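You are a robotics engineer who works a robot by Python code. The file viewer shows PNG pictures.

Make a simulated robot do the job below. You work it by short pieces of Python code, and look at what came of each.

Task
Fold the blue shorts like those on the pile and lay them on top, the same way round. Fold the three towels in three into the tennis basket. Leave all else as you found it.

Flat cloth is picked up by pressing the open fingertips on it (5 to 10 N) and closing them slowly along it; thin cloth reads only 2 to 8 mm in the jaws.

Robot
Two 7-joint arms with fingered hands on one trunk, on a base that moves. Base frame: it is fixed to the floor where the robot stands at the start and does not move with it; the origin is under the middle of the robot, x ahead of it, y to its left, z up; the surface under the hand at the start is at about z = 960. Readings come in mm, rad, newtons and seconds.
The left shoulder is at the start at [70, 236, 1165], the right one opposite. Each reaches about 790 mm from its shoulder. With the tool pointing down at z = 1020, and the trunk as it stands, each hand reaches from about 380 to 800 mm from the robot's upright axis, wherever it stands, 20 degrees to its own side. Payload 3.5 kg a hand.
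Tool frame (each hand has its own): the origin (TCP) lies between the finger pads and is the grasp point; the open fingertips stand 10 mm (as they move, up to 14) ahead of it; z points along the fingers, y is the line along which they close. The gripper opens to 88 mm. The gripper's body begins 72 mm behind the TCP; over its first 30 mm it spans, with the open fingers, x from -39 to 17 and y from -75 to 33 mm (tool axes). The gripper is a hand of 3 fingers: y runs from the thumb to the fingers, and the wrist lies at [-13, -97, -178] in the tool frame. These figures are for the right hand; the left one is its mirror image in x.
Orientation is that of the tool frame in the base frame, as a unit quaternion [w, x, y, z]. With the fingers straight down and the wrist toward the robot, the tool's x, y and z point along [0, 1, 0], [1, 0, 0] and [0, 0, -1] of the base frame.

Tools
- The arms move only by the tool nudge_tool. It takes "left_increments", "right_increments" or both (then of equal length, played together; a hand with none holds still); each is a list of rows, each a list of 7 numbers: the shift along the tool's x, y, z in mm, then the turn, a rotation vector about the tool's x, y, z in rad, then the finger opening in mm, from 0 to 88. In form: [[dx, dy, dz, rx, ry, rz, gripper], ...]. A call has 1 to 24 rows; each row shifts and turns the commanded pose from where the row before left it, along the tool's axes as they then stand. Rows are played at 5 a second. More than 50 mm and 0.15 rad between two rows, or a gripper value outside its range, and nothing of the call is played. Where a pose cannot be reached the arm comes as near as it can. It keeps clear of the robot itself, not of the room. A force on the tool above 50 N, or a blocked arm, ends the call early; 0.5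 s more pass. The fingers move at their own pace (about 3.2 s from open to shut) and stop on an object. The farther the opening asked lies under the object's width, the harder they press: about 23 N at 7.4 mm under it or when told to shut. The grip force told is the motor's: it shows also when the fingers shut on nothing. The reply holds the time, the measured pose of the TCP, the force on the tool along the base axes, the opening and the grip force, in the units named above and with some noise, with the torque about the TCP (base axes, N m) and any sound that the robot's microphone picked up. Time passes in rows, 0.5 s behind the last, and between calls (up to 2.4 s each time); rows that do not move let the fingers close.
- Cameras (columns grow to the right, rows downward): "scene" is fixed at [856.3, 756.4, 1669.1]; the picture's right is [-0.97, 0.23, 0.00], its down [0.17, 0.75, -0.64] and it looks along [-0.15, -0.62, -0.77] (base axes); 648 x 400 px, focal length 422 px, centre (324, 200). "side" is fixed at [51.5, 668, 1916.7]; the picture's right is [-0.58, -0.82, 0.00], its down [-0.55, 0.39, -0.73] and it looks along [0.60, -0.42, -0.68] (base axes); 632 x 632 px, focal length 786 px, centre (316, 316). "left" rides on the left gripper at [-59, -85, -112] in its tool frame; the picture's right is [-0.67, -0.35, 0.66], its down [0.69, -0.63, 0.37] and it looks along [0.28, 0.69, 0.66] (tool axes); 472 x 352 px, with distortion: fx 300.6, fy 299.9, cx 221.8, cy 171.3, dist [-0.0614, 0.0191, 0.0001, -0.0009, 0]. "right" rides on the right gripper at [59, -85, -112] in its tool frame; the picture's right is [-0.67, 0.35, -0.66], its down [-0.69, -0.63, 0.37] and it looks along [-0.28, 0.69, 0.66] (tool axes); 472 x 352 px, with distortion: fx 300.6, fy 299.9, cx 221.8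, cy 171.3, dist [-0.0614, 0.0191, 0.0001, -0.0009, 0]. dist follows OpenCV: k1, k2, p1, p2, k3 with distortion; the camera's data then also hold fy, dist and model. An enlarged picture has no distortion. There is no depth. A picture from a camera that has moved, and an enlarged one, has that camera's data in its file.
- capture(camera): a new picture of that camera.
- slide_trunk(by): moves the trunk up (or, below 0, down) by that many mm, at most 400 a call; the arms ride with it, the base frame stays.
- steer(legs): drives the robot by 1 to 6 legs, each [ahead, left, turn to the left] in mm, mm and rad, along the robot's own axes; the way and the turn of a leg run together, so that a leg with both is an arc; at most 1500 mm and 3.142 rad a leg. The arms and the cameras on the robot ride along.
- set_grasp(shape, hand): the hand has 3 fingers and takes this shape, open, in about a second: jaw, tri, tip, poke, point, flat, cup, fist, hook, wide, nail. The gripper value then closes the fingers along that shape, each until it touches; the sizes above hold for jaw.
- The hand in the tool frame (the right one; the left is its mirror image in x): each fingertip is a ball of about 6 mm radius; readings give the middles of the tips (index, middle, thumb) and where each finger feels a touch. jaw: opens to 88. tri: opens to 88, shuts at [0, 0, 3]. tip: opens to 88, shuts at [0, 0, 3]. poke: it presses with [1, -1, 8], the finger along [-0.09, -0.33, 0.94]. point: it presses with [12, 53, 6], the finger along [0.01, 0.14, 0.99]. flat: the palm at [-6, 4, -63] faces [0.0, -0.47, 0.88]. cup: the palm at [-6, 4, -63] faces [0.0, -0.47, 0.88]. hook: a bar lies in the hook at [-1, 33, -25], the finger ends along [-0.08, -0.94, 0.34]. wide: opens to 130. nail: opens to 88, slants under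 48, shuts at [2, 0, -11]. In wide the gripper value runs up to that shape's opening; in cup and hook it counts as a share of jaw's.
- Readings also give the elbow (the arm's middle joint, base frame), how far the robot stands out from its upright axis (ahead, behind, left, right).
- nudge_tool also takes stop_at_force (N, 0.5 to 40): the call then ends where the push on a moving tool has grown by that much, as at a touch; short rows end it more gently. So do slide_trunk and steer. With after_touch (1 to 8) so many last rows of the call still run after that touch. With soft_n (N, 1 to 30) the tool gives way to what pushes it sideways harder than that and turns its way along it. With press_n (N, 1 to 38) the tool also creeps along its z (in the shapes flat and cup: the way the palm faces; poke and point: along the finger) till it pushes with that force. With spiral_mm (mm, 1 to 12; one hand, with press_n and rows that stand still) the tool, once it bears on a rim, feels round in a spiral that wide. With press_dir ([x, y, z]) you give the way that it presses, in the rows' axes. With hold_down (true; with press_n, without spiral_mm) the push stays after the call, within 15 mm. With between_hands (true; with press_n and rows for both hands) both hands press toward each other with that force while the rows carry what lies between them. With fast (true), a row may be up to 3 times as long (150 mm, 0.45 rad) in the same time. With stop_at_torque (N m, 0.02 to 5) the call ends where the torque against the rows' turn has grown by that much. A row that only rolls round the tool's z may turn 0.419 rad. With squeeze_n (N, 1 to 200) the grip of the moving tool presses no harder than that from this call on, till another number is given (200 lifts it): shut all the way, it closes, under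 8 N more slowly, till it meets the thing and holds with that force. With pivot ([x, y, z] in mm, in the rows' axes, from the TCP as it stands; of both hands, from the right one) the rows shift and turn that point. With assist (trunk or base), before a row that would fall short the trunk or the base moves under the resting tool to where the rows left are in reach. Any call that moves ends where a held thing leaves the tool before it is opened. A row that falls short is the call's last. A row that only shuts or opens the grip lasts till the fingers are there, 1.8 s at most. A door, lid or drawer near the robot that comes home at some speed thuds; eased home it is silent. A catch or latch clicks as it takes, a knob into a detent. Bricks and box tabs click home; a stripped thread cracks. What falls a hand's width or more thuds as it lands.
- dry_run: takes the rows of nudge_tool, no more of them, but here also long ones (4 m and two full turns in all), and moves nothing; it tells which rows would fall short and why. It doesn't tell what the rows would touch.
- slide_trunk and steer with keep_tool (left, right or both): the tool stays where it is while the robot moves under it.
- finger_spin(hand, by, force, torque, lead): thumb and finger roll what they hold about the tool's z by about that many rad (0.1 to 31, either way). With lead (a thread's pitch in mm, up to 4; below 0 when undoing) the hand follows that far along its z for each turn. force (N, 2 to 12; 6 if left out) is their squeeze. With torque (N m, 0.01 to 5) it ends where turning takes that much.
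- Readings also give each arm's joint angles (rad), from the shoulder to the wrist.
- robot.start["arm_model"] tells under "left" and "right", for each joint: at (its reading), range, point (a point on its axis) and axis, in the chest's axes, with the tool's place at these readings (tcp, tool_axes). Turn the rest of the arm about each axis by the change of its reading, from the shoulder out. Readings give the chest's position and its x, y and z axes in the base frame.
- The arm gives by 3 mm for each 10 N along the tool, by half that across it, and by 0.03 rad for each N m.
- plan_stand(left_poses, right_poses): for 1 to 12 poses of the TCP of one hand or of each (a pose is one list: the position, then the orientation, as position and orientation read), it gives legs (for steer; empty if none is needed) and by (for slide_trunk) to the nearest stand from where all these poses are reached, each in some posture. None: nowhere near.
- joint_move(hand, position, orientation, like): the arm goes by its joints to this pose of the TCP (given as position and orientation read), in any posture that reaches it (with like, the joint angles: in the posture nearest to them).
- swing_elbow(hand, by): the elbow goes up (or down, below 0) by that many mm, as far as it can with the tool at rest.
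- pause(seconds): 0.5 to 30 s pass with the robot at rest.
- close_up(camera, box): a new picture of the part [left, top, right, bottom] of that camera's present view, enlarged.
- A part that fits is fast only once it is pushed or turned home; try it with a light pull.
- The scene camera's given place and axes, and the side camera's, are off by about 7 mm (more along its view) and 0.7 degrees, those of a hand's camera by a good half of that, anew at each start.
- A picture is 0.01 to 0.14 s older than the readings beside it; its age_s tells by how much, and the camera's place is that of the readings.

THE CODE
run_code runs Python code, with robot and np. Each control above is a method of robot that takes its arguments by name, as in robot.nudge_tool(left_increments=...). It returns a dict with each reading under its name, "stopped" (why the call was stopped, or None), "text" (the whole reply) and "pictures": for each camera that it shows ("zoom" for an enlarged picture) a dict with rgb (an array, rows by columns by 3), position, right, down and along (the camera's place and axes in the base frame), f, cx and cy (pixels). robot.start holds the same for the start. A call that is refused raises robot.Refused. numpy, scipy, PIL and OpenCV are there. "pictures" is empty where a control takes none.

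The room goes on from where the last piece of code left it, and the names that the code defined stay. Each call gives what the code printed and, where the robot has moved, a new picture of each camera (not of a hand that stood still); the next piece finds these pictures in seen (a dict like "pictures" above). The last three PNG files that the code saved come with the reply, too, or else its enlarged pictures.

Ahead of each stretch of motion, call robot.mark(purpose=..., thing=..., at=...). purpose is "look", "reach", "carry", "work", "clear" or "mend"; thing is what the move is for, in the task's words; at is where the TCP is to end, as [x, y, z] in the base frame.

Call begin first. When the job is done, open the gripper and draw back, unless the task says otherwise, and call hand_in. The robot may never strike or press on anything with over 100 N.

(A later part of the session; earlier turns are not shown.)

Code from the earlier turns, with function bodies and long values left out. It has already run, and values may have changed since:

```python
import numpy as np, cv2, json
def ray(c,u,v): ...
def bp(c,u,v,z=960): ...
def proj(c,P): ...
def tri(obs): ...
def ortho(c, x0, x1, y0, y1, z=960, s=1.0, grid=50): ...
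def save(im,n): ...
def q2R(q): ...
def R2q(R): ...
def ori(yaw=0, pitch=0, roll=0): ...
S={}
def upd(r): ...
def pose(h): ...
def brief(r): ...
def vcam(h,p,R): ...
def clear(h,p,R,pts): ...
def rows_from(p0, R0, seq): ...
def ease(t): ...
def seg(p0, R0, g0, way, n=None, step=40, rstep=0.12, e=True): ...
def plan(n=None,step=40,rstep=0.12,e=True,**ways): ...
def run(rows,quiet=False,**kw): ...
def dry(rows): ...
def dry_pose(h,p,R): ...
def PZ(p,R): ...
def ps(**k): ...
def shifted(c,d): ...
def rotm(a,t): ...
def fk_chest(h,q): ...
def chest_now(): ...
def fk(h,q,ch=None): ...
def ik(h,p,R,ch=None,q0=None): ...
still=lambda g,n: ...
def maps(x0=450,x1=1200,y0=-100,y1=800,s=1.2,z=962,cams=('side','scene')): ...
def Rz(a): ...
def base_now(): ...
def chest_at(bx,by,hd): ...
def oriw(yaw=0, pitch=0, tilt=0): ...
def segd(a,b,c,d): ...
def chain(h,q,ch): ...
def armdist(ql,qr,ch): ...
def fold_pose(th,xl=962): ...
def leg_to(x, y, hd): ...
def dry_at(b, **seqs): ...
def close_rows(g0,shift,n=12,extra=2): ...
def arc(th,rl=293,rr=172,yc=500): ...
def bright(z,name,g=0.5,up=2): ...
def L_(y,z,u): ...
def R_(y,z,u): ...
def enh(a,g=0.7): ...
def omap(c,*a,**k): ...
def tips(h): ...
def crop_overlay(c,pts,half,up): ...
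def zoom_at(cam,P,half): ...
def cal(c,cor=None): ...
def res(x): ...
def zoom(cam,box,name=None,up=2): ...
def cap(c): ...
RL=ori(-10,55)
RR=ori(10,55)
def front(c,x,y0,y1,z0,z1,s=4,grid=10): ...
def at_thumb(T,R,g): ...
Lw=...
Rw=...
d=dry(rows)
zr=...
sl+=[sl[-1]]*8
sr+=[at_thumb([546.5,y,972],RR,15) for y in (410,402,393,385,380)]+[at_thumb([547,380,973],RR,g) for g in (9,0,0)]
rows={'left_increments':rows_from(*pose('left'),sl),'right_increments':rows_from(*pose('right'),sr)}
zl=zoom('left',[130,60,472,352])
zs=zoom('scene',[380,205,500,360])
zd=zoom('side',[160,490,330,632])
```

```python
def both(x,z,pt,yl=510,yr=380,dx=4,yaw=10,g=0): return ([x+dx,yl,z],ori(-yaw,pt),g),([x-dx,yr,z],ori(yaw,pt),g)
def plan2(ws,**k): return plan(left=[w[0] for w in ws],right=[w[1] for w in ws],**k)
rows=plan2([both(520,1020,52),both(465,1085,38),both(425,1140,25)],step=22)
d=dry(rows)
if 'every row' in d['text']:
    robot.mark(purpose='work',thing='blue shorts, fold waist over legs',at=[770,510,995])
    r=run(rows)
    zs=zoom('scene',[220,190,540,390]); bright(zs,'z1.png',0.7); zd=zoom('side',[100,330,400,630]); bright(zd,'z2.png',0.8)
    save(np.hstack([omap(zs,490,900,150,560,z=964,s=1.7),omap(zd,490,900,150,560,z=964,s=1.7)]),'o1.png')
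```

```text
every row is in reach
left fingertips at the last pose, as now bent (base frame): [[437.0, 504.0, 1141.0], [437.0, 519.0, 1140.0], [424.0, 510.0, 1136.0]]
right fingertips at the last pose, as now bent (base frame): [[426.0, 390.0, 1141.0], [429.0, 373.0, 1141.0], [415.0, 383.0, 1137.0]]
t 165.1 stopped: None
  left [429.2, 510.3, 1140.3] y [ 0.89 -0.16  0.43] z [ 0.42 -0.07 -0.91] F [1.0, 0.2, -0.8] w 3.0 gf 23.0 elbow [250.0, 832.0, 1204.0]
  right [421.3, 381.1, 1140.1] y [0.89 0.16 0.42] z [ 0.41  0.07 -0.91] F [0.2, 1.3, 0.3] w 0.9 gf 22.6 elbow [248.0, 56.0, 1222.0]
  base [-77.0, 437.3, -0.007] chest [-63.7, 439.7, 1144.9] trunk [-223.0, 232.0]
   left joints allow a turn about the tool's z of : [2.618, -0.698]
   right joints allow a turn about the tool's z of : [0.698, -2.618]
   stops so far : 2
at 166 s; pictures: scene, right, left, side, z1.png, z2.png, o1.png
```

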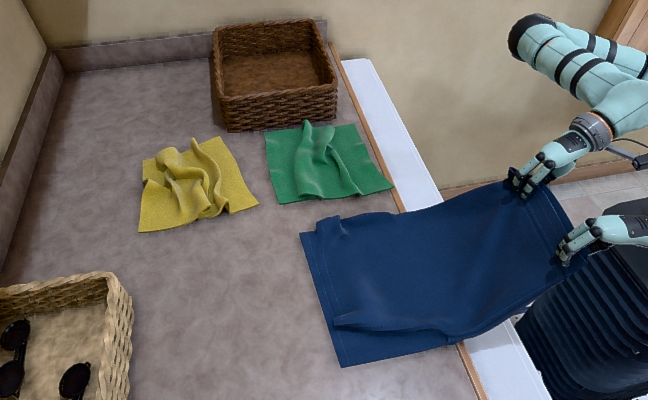

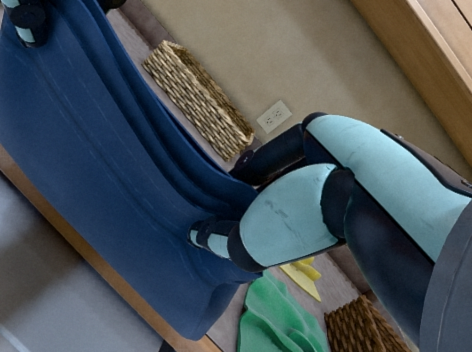

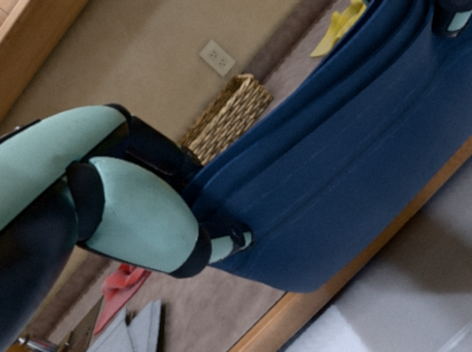

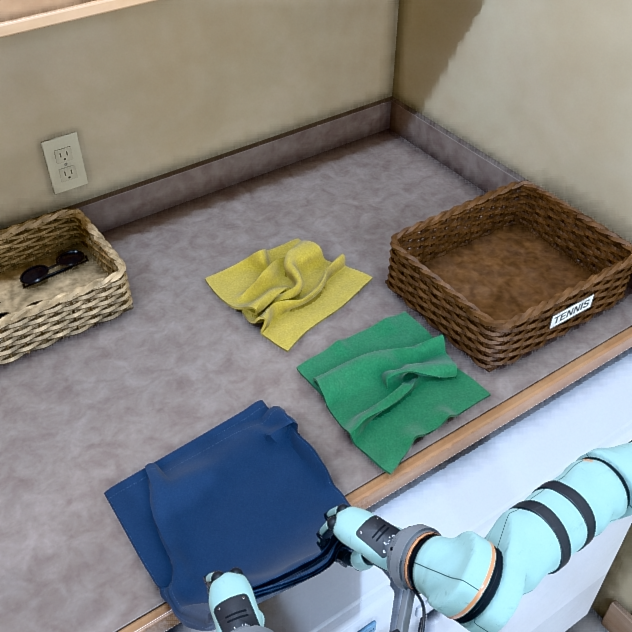

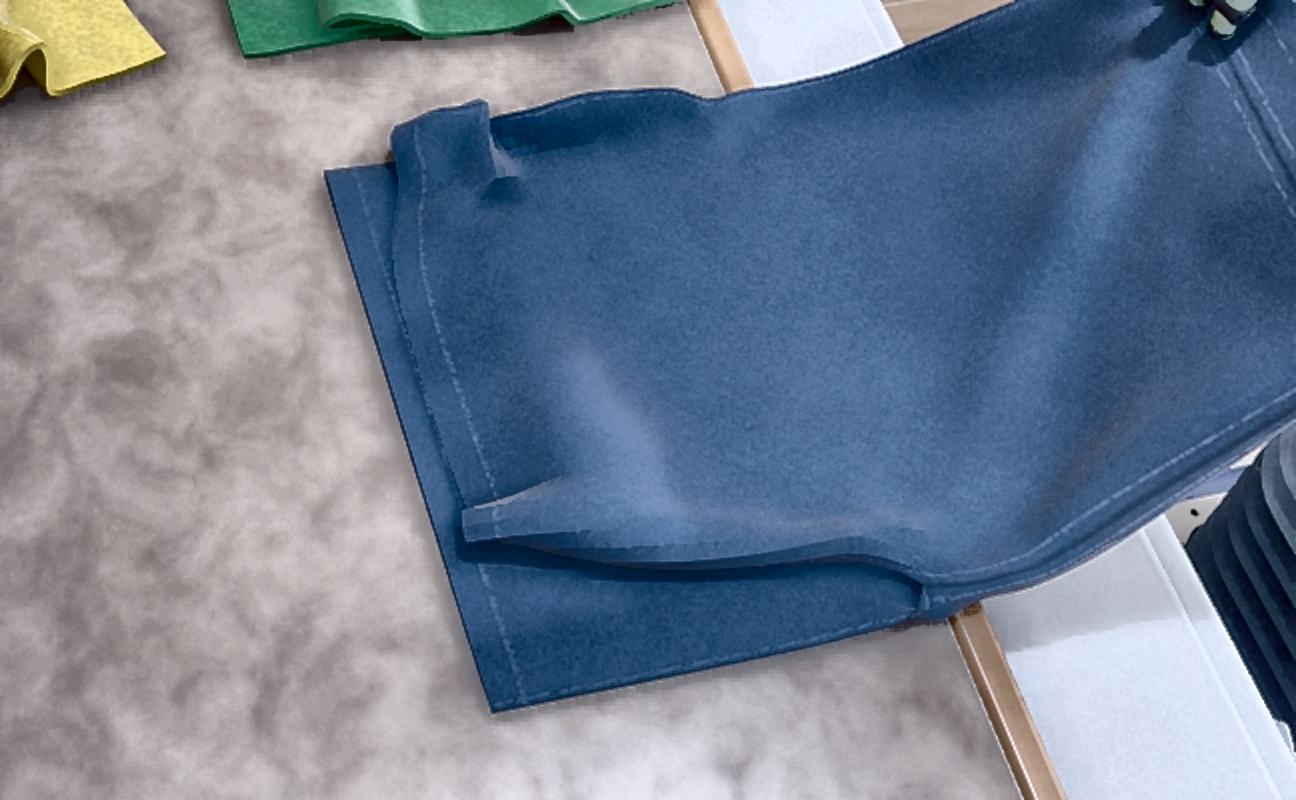

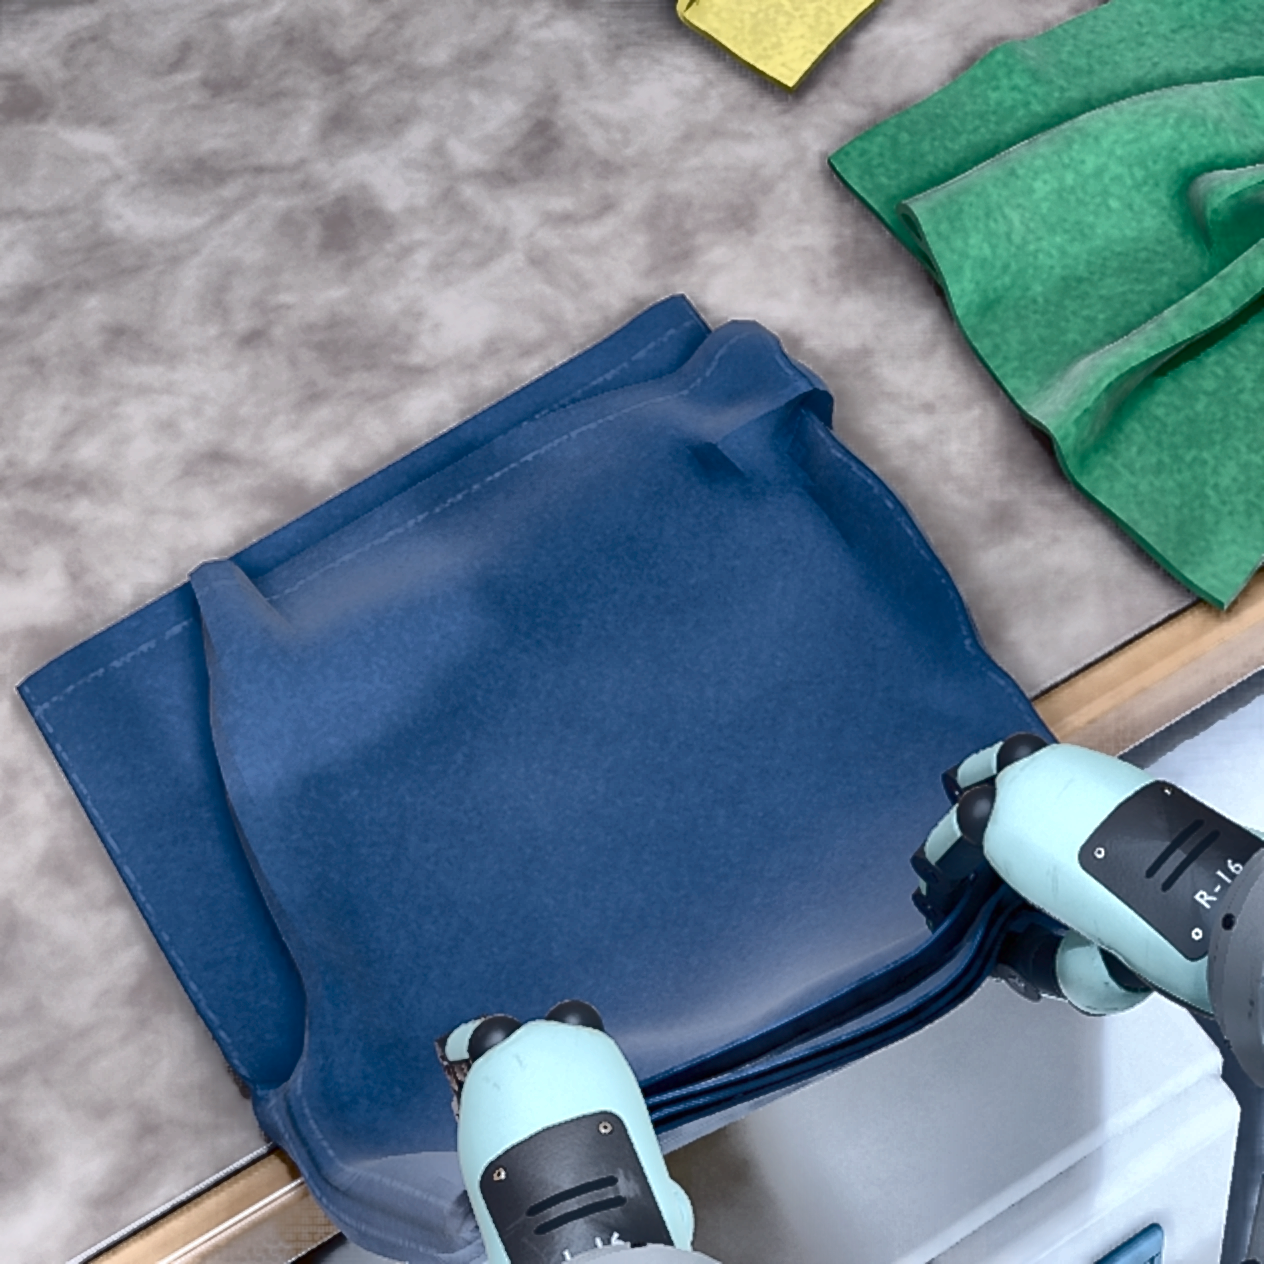

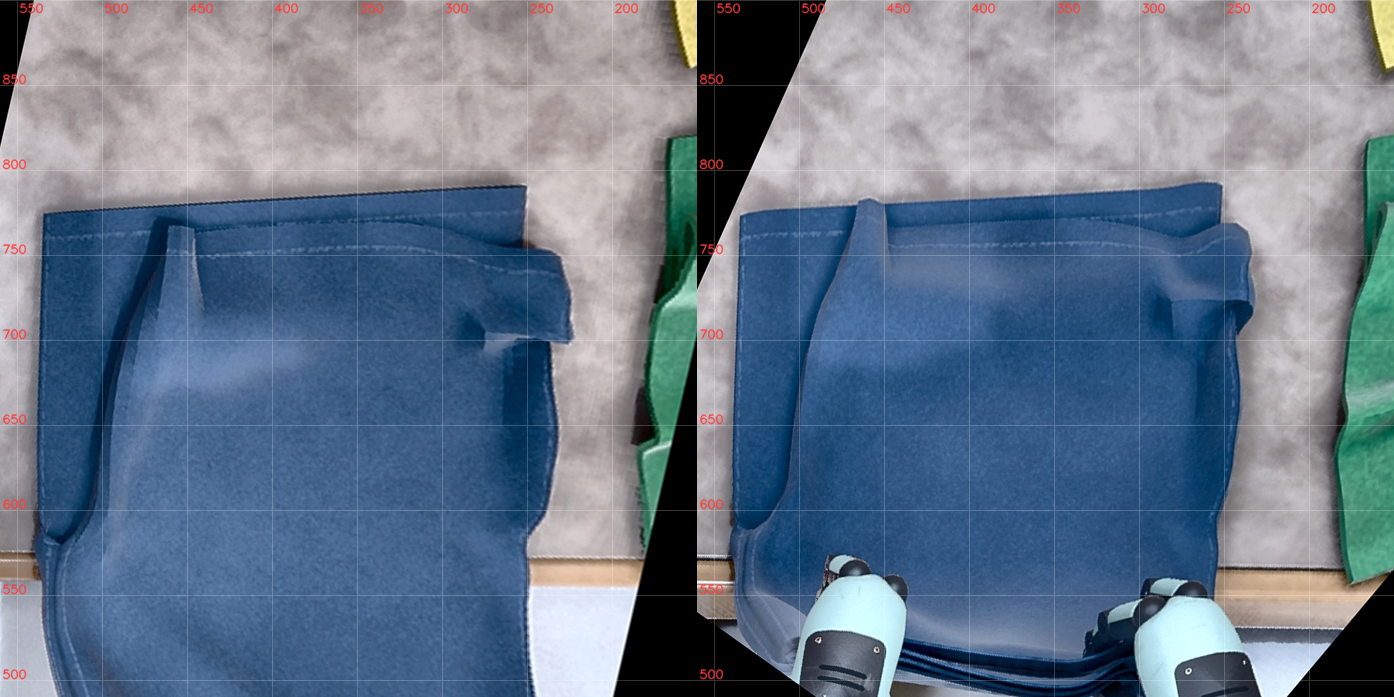

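```python
for x,z in ((378,1160),(392,1172),(405,1185)):
    rows=plan2([both(x,z,20,dx=8)],step=18)
    d=dry(rows)
    if 'every row' in d['text']: break
if 'every row' in d['text']:
    r=run(rows)
    zs=zoom('scene',[240,190,560,390]); zd=zoom('side',[100,330,400,630])
    save(np.hstack([omap(zs,490,850,150,580,z=964,s=1.6),omap(zd,490,850,150,580,z=964,s=1.6)]),'o1.png')
```

```text
every row is in reach
left fingertips at the last pose, as now bent (base frame): [[393.0, 504.0, 1160.0], [393.0, 518.0, 1160.0], [380.0, 510.0, 1156.0]]
right fingertips at the last pose, as now bent (base frame): [[375.0, 387.0, 1160.0], [376.0, 370.0, 1160.0], [364.0, 381.0, 1156.0]]
t 166.8 stopped: None
  left [385.6, 509.3, 1159.4] y [ 0.92 -0.17  0.34] z [ 0.34 -0.06 -0.94] F [1.0, 0.1, -1.3] w 3.0 gf 23.0 elbow [242.0, 830.0, 1240.0]
  right [369.5, 380.4, 1159.8] y [0.92 0.16 0.35] z [ 0.34  0.06 -0.94] F [2.2, 1.9, 0.3] w 0.7 gf 23.1 elbow [236.0, 58.0, 1262.0]
  base [-77.0, 437.3, -0.007] chest [-63.9, 439.6, 1145.0] trunk [-223.0, 232.0]
   left joints allow a turn about the tool's z of : [2.269, -1.571]
   right joints allow a turn about the tool's z of : [1.396, -2.443]
   stops so far : 2
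at 167 s; pictures: scene, right, left, side, o1.png
```

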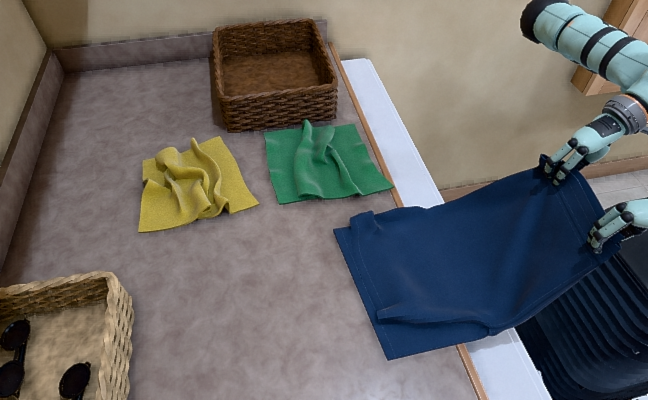

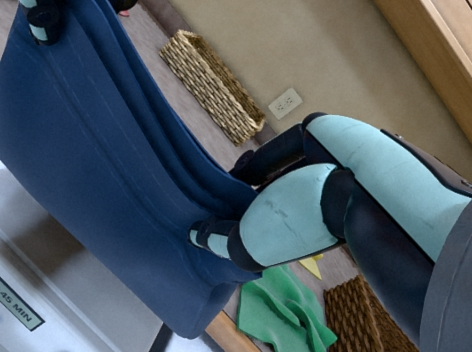

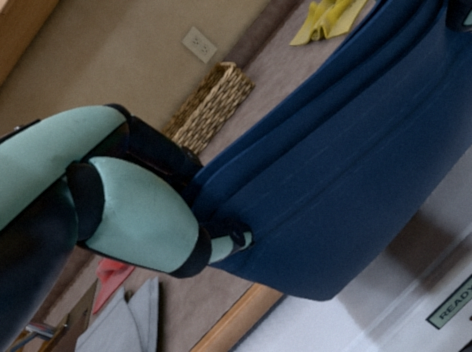

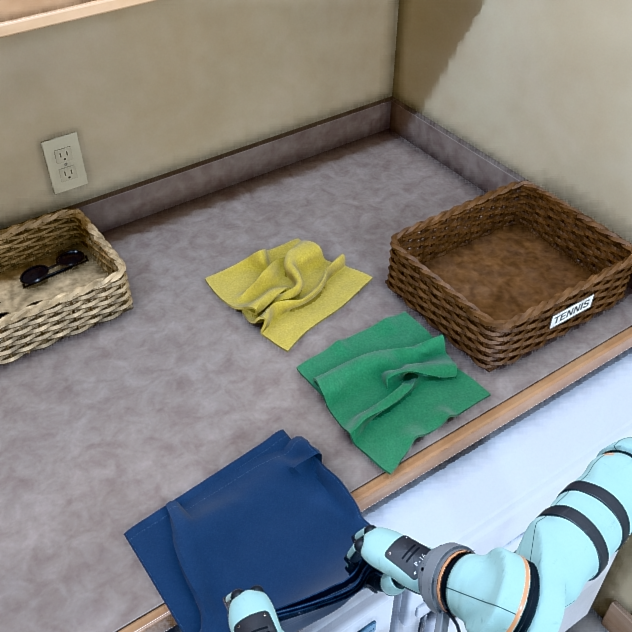

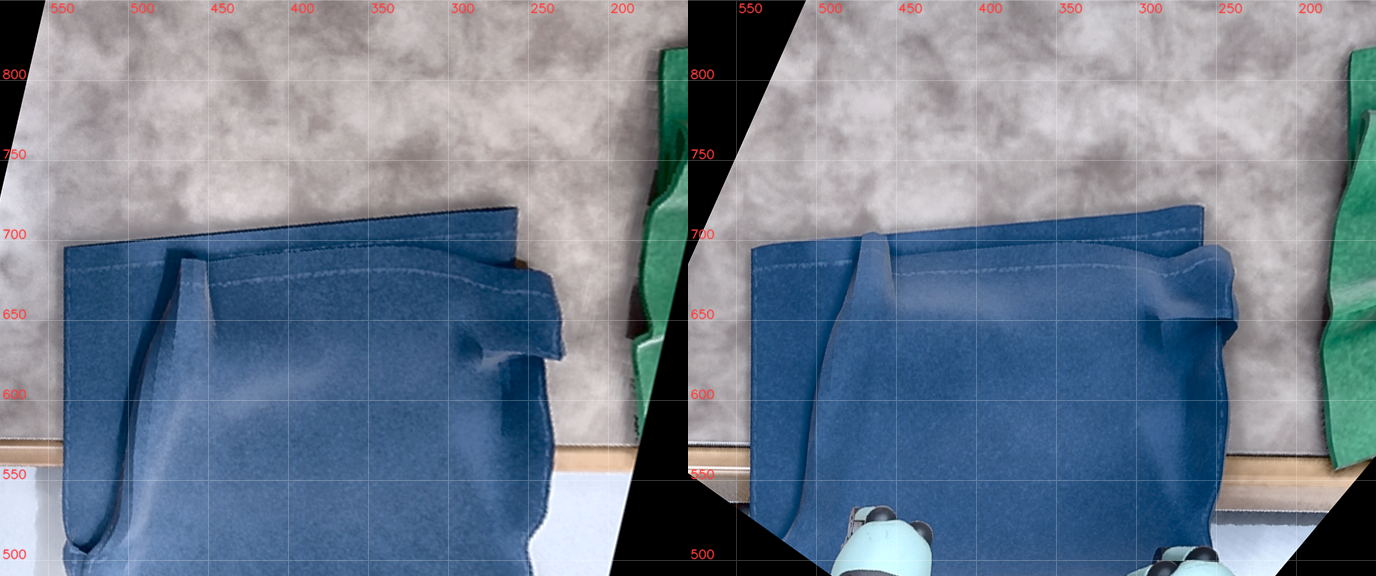

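```python
rows=plan2([both(420,1190,14,dx=5),both(470,1208,6,dx=1)],step=22)
d=dry(rows)
if 'every row' in d['text']:
    r=run(rows,quiet=True)
    r=brief(robot.steer(legs=[leg_to(92,462,base_now()[1])]))
    zs=zoom('scene',[240,190,560,390]); zd=zoom('side',[100,330,400,630])
    save(np.hstack([omap(zs,490,850,150,580,z=964,s=1.6),omap(zd,490,850,150,580,z=964,s=1.6)]),'o1.png')
```

```text
every row is in reach
left fingertips at the last pose, as now bent (base frame): [[479.0, 506.0, 1206.0], [479.0, 520.0, 1207.0], [464.0, 511.0, 1205.0]]
right fingertips at the last pose, as now bent (base frame): [[475.0, 387.0, 1206.0], [476.0, 370.0, 1206.0], [463.0, 381.0, 1205.0]]
t 171.3 stopped: None
  left [640.2, 536.2, 1207.4] y [ 0.98 -0.17  0.1 ] z [ 0.1  -0.02 -0.99] F [0.0, -1.1, -0.5] w 3.0 gf 22.7 elbow [428.0, 811.0, 1256.0]
  right [638.8, 405.9, 1207.1] y [0.98 0.18 0.1 ] z [ 0.1   0.02 -1.  ] F [-0.1, 2.3, -0.2] w 0.7 gf 23.1 elbow [426.0, 126.0, 1266.0]
  base [92.1, 462.9, -0.006] chest [106.9, 464.4, 1144.9] trunk [-222.0, 232.0]
   stops so far : 2
at 172 s; pictures: scene, right, left, side, o1.png
```

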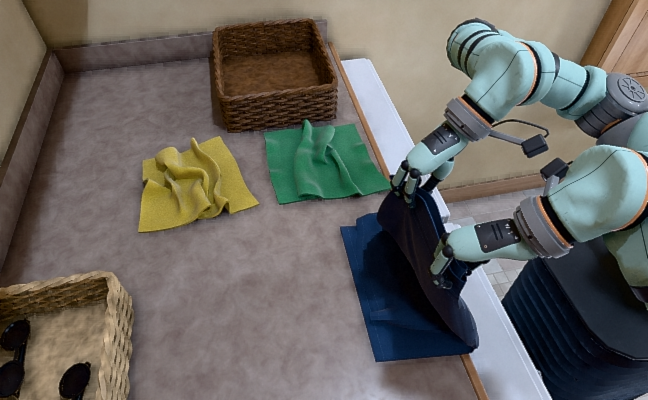

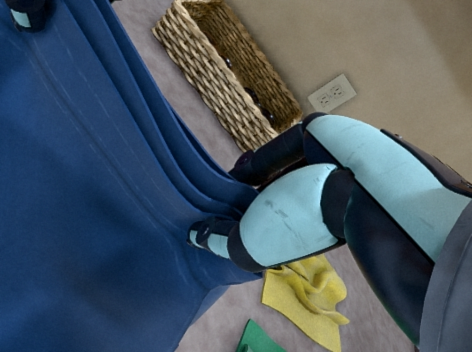

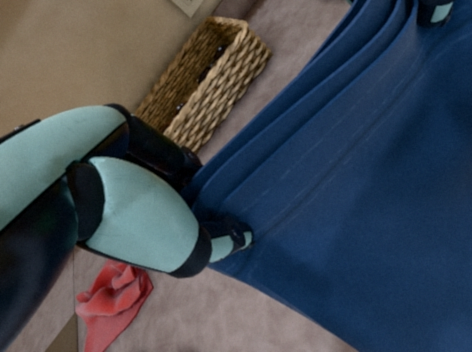

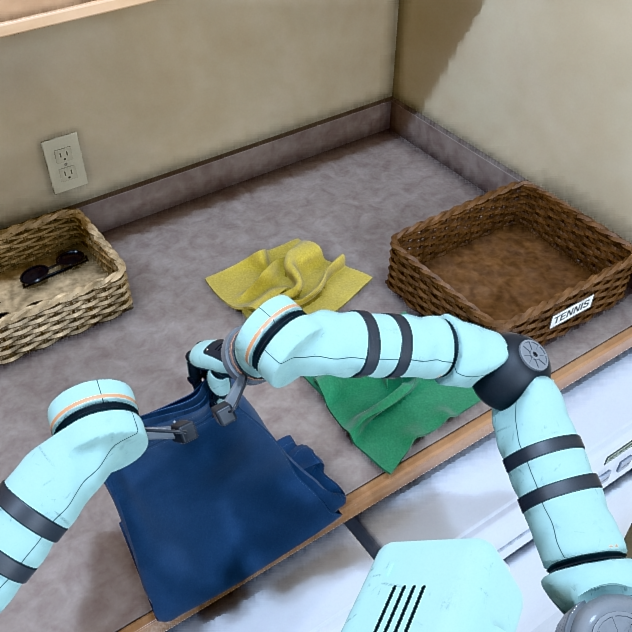

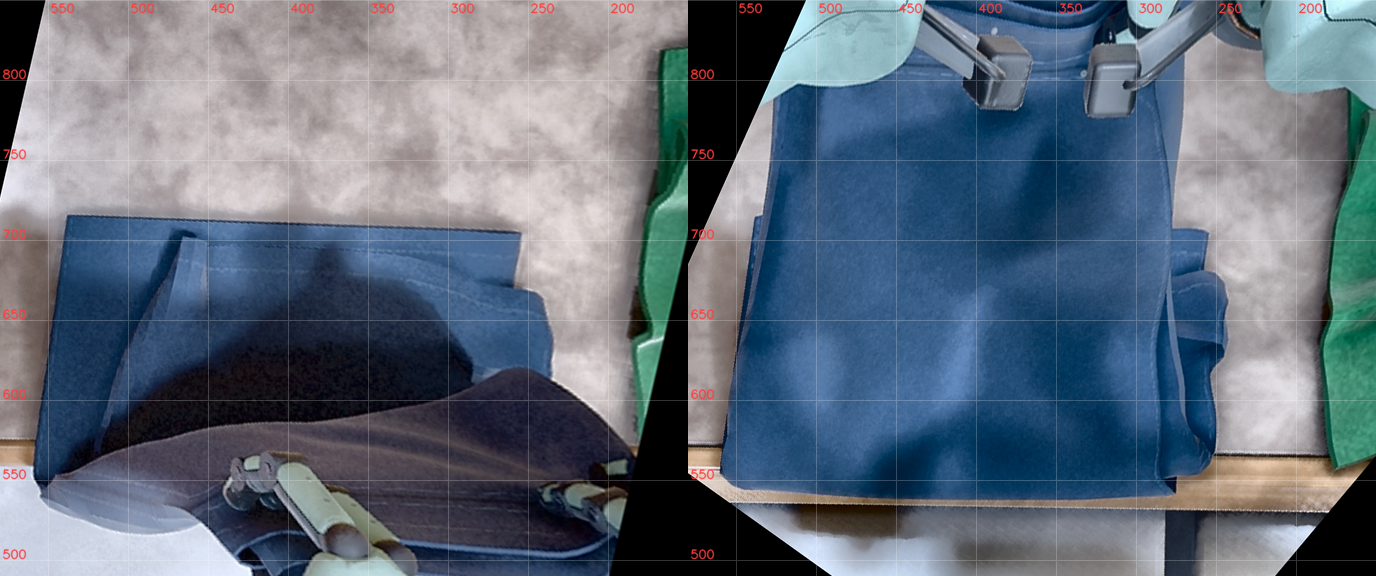

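```python
def B2(x,z,pt,**k): return both(x,z,pt,yl=534,yr=404,dx=3,**k)
rows=plan2([B2(580,1207,4),B2(555,1190,2),B2(560,1175,0)],step=18)
d=dry(rows)
if 'every row' in d['text']:
    r=run(rows)
    zs=zoom('scene',[240,190,560,390]); zd=zoom('side',[100,330,400,630])
    save(np.hstack([omap(zs,470,850,150,580,z=964,s=1.6),omap(zd,470,850,150,580,z=964,s=1.6)]),'o1.png')
```

```text
every row is in reach
left fingertips at the last pose, as now bent (base frame): [[569.0, 528.0, 1172.0], [570.0, 542.0, 1173.0], [556.0, 534.0, 1173.0]]
right fingertips at the last pose, as now bent (base frame): [[561.0, 411.0, 1172.0], [562.0, 394.0, 1173.0], [549.0, 405.0, 1173.0]]
t 174.6 stopped: None
  left [561.6, 533.6, 1174.1] y [ 0.98 -0.18  0.  ] z [ 0.  0. -1.] F [-0.6, -1.4, -1.2] w 3.0 gf 22.7 elbow [412.0, 833.0, 1271.0]
  right [556.0, 404.2, 1174.4] y [ 0.99  0.17 -0.  ] z [ 0. -0. -1.] F [1.1, 1.0, 2.2] w 0.7 gf 23.3 elbow [407.0, 102.0, 1283.0]
  base [92.0, 462.9, -0.006] chest [105.5, 464.3, 1144.9] trunk [-222.0, 232.0]
   left joints allow a turn about the tool's z of : [1.745, -1.047]
   right joints allow a turn about the tool's z of : [1.047, -1.745]
   stops so far : 2
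at 175 s; pictures: scene, right, left, side, o1.png
```

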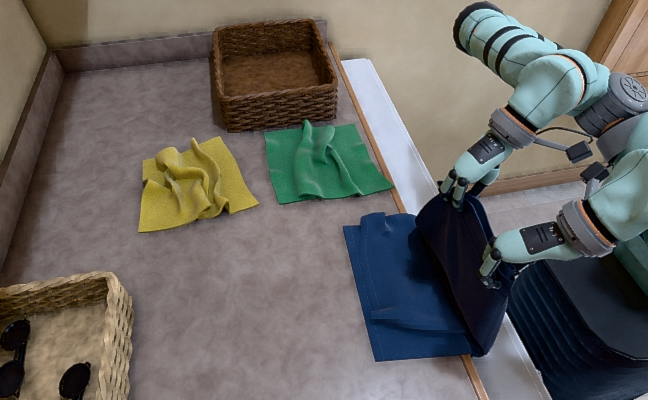

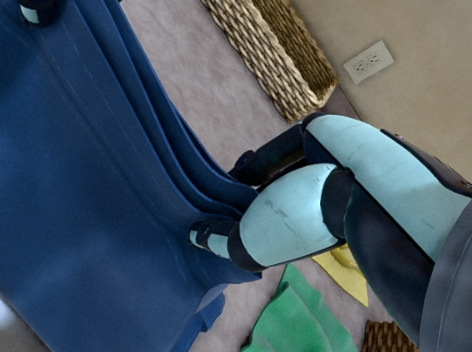

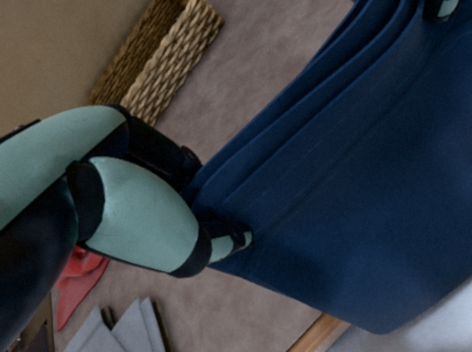

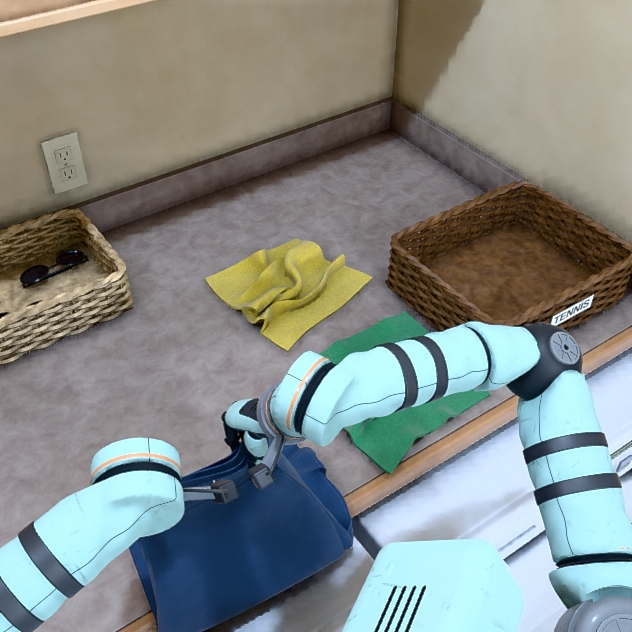

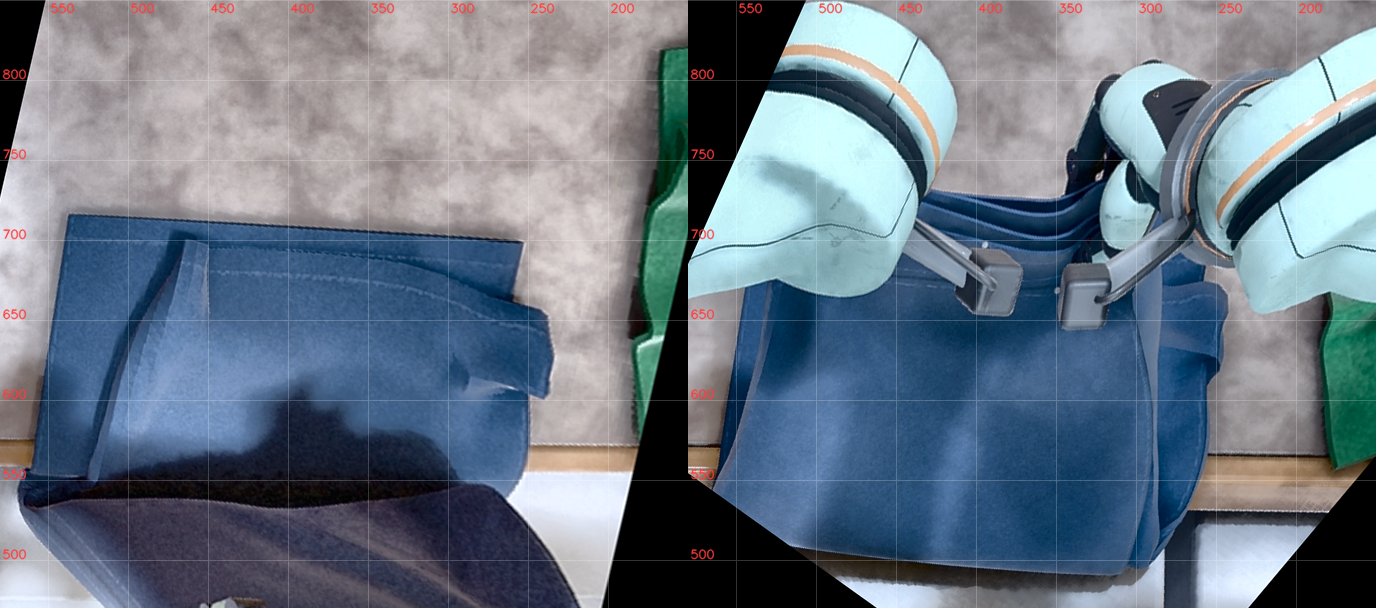

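```python
def B3(x,z,pt,u): return both(x,z,pt,yl=534-5*u,yr=404-5*u,dx=3+u)
for pe in (-32,-26,-20,-14):
    rows=plan2([B3(625,1166,-6,.3),B3(688,1114,pe*.5,.6),B3(727,1050,pe*.85,.9),B3(739,1000,pe,1)],step=20)
    d=dry(rows)
    if 'every row' in d['text']: break
print(pe)
if 'every row' in d['text']:
    r=run(rows)
    zs=zoom('scene',[240,190,560,390]); zd=zoom('side',[100,330,400,630])
    save(np.hstack([omap(zs,470,850,150,600,z=972,s=1.5),omap(zd,470,850,150,600,z=972,s=1.5)]),'o1.png')
```

```text
left hand would fall short: row 14, 15, 16, 17, 18 (row 14: the arm is stretched; short by 3.0 mm and 0.0 rad; the last pose is in reach with the trunk moved by -100.0 mm; with assist the robot looks for a place from which the rows are in reach)
right hand would fall short: row 15, 16, 17, 18 (row 15: the arm is stretched; short by 8.0 mm and 0.017 rad; the last pose is in reach with the trunk moved by -100.0 mm; with assist the robot looks for a place from which the rows are in reach)
left fingertips at the last pose, as now bent (base frame): [[747.0, 525.0, 994.0], [749.0, 539.0, 996.0], [737.0, 529.0, 1002.0]]
right fingertips at the last pose, as now bent (base frame): [[738.0, 407.0, 994.0], [740.0, 390.0, 996.0], [729.0, 401.0, 1002.0]]
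left hand would fall short: row 18 (row 18: the arm is stretched; short by 4.0 mm and 0.0 rad; the last pose is in reach with the trunk moved by -50.0 mm; with assist the robot looks for a place from which the rows are in reach)
left fingertips at the last pose, as now bent (base frame): [[748.0, 524.0, 995.0], [749.0, 538.0, 997.0], [737.0, 529.0, 1002.0]]
right fingertips at the last pose, as now bent (base frame): [[739.0, 407.0, 995.0], [740.0, 390.0, 997.0], [728.0, 401.0, 1001.0]]
every row is in reach
left fingertips at the last pose, as now bent (base frame): [[749.0, 524.0, 995.0], [750.0, 538.0, 997.0], [737.0, 529.0, 1001.0]]
right fingertips at the last pose, as now bent (base frame): [[739.0, 407.0, 996.0], [741.0, 390.0, 997.0], [728.0, 401.0, 1001.0]]
-20
t 179.5 stopped: None
  left [744.3, 529.0, 1000.5] y [ 0.92 -0.17 -0.34] z [-0.34  0.06 -0.94] F [-0.8, -1.5, 1.0] w 3.0 gf 23.2 elbow [467.0, 692.0, 1164.0]
  right [735.8, 400.3, 1000.9] y [ 0.93  0.16 -0.34] z [-0.34 -0.05 -0.94] F [2.2, 0.4, 1.8] w 0.7 gf 22.7 elbow [464.0, 225.0, 1167.0]
  base [92.0, 462.9, -0.006] chest [106.4, 464.1, 1145.5] trunk [-222.0, 232.0]
   left joints allow a turn about the tool's z of : [0.524, -0.524]
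   right joints allow a turn about the tool's z of : [0.524, -0.524]
   stops so far : 2
at 180 s; pictures: scene, right, left, side, o1.png
```

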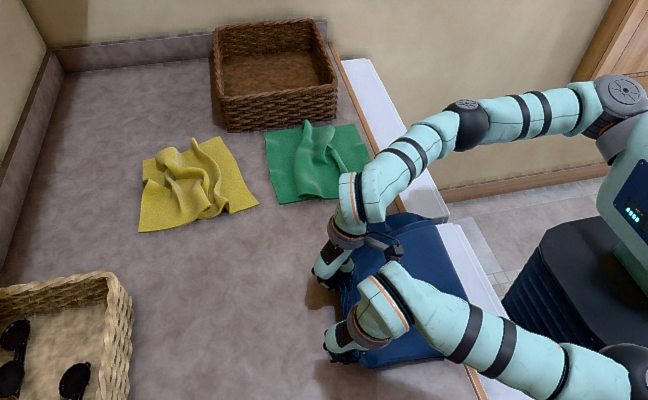

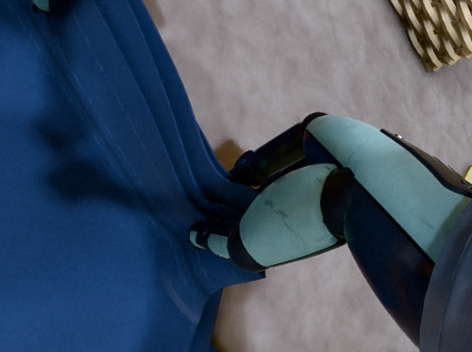

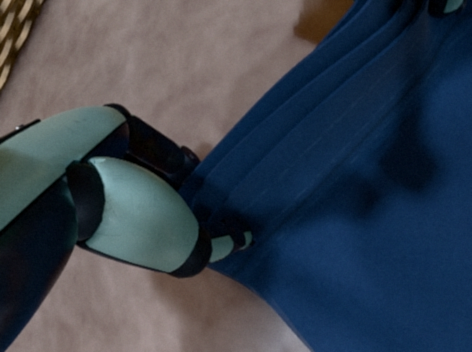

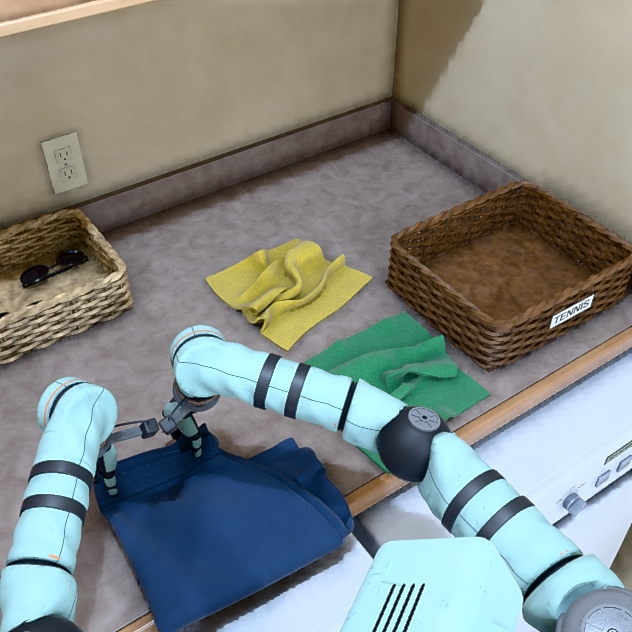

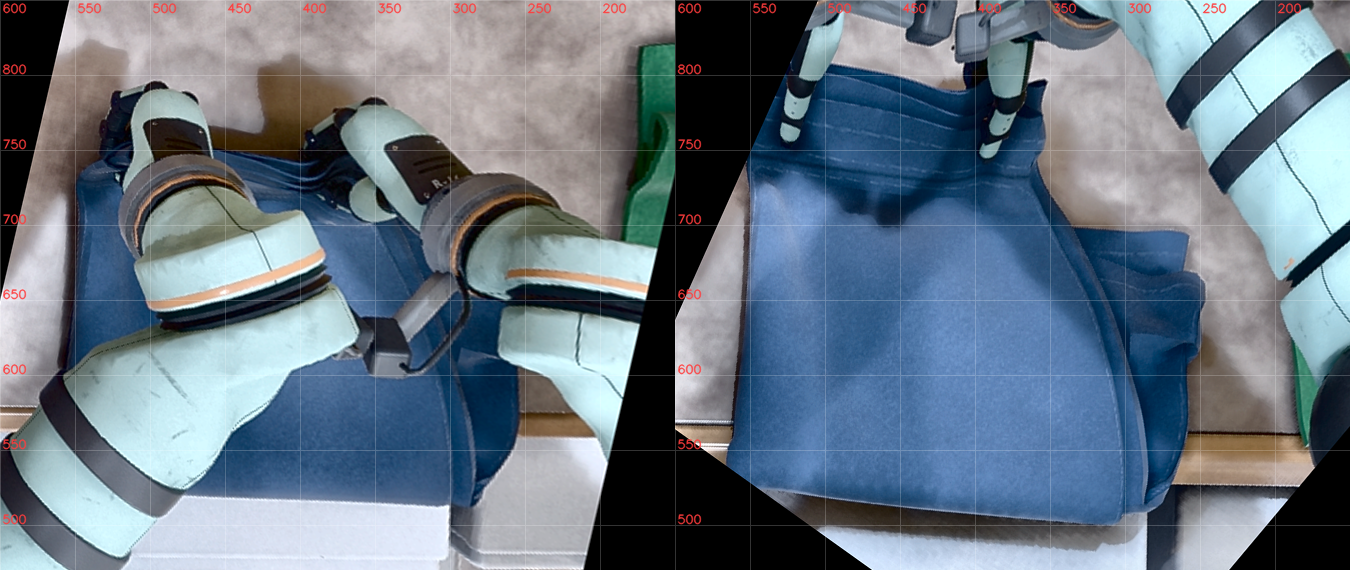

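```python
robot.mark(purpose='clear',thing='blue shorts',at=[740,560,1060])
w=[B3(741,999,-17,1),B3(765,992,-8,1),B3(800,988,0,1),B3(805,1015,4,1),B3(750,1065,14,1)]
w=[((a[0],a[1],44),(b[0],b[1],44)) for a,b in w]
rows=plan2(w,step=18)
for k in rows:
    rows[k]=[[0,0,0,0,0,0,36]]+[r_[:6]+[44] for r_ in rows[k]]
d=dry(rows)
if 'every row' in d['text']:
    r=run(rows)
    zs=zoom('scene',[240,190,560,390]); zd=zoom('side',[100,330,400,630])
    save(np.hstack([omap(zs,470,850,150,600,z=972,s=1.5),omap(zd,470,850,150,600,z=972,s=1.5)]),'o1.png')
```

```text
every row is in reach
left fingertips at the last pose, as now bent (base frame): [[760.0, 524.0, 1064.0], [761.0, 538.0, 1065.0], [747.0, 529.0, 1062.0]]
right fingertips at the last pose, as now bent (base frame): [[751.0, 406.0, 1064.0], [751.0, 389.0, 1064.0], [739.0, 400.0, 1062.0]]
t 183.4 stopped: None
  left [753.4, 529.9, 1065.0] y [ 0.96 -0.16  0.24] z [ 0.24 -0.04 -0.97] F [-0.8, 1.0, -0.7] w 43.5 gf 0.0 elbow [451.0, 795.0, 1163.0]
  right [745.1, 398.7, 1065.1] y [0.96 0.17 0.24] z [ 0.24  0.04 -0.97] F [1.0, -1.5, 2.3] w 43.2 gf 0.2 elbow [447.0, 130.0, 1171.0]
  base [92.0, 462.9, -0.006] chest [105.7, 464.2, 1145.5] trunk [-222.0, 232.0]
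   left joints allow a turn about the tool's z of : [1.571, -1.571]
   right joints allow a turn about the tool's z of : [1.396, -1.571]
   stops so far : 2
at 183 s; pictures: scene, right, left, side, o1.png
```

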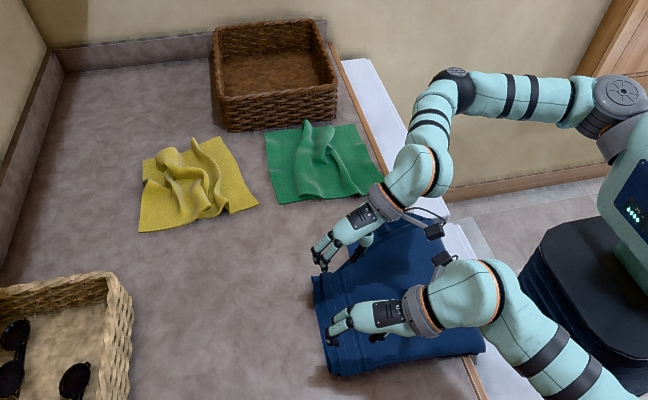

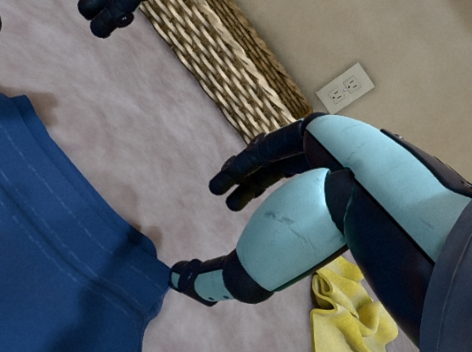

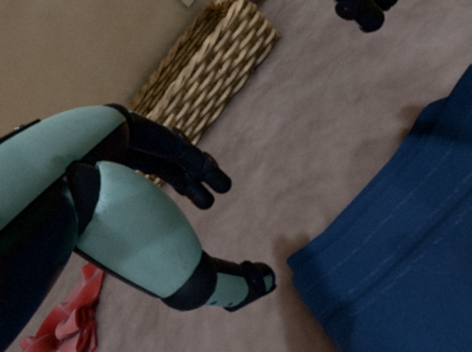

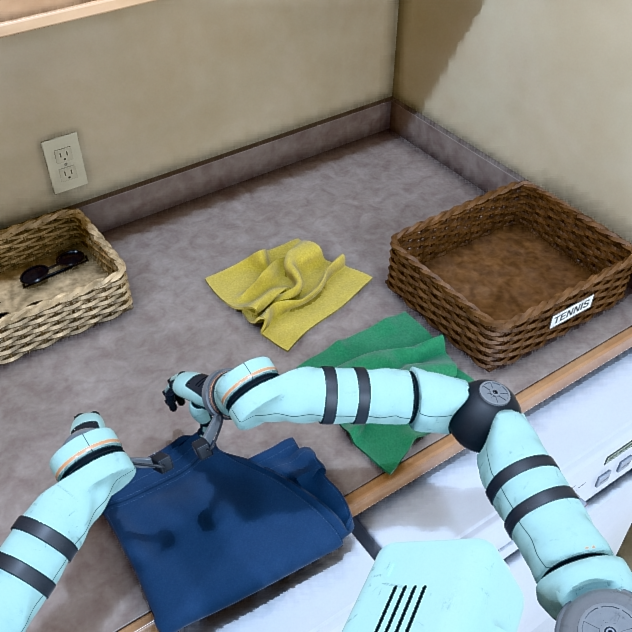

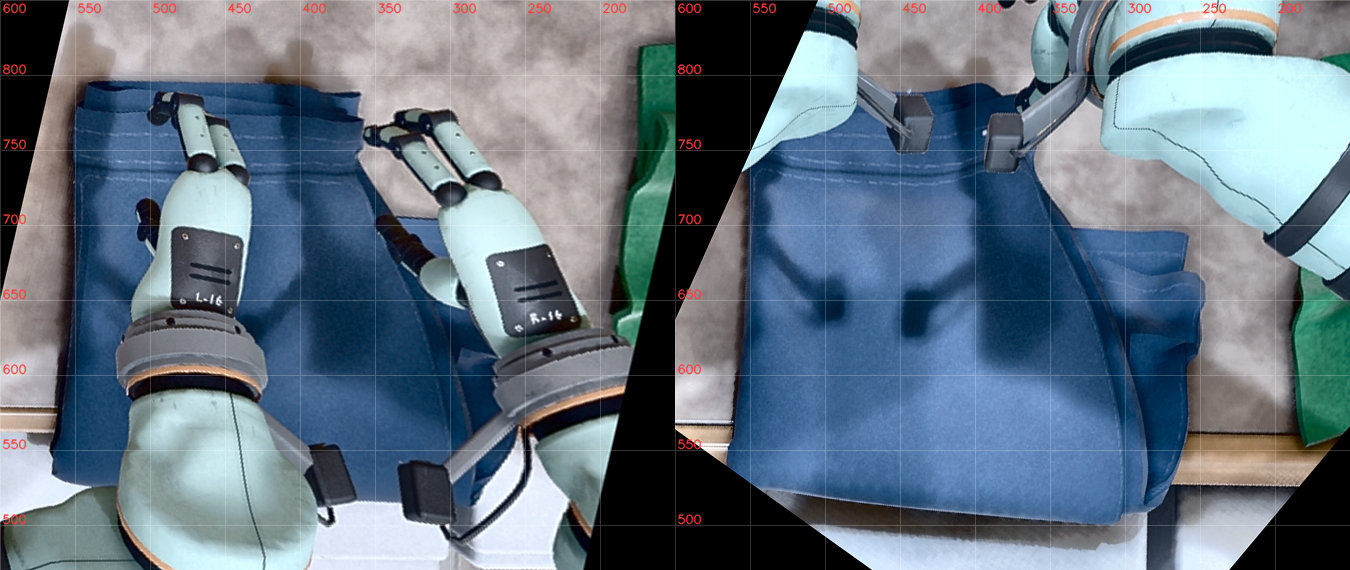

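```python
robot.mark(purpose='reach',thing='blue shorts, crease',at=[548,522,975])
r=robot.steer(legs=[leg_to(-25,428,0)]); upd(r)
RL=ori(-6,55);RR=ori(2,55)
rows=plan(left=[([545,515,1062],ori(-8,32),54),([480,522,1020],ori(-7,48),60),([472,524,968],RL,62)],right=[([535,345,1062],ori(5,32),54),([470,335,1020],ori(3,48),60),([460,333,966],RR,62)],step=28)
d=dry(rows)
if 'every row' in d['text']:
    r=run(rows)
    save(np.vstack([front(cap('left'),520,260,600,910,1010,s=4),front(cap('right'),512,260,600,910,1010,s=4)]),'o2.png')
    zs=zoom('scene',[240,190,560,390]); zd=zoom('side',[100,330,400,630])
    save(np.hstack([omap(zs,470,850,150,600,z=972,s=1.5),omap(zd,470,850,150,600,z=972,s=1.5)]),'o1.png')
```

```text
every row is in reach
left fingertips at the last pose, as now bent (base frame): [[489.0, 517.0, 988.0], [491.0, 531.0, 989.0], [457.0, 526.0, 943.0]]
right fingertips at the last pose, as now bent (base frame): [[478.0, 339.0, 987.0], [478.0, 325.0, 987.0], [445.0, 333.0, 941.0]]
t 187.9 stopped: None
  left [472.2, 524.4, 967.3] y [ 0.57 -0.06  0.82] z [ 0.82 -0.09 -0.57] F [0.8, 0.7, 0.2] w 60.3 gf 0.0 elbow [255.0, 843.0, 1027.0]
  right [460.0, 333.0, 965.8] y [0.57 0.02 0.82] z [ 0.82  0.03 -0.57] F [0.0, 2.4, 3.5] w 59.8 gf 0.1 elbow [271.0, 30.0, 1037.0]
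  base [-28.3, 430.1, -0.001] chest [-13.6, 429.3, 1145.4] trunk [-223.0, 232.0]
   left joints allow a turn about the tool's z of : [2.443, -1.571]
   right joints allow a turn about the tool's z of : [1.571, -2.269]
   stops so far : 2
at 188 s; pictures: scene, right, left, side, o2.png, o1.png
```

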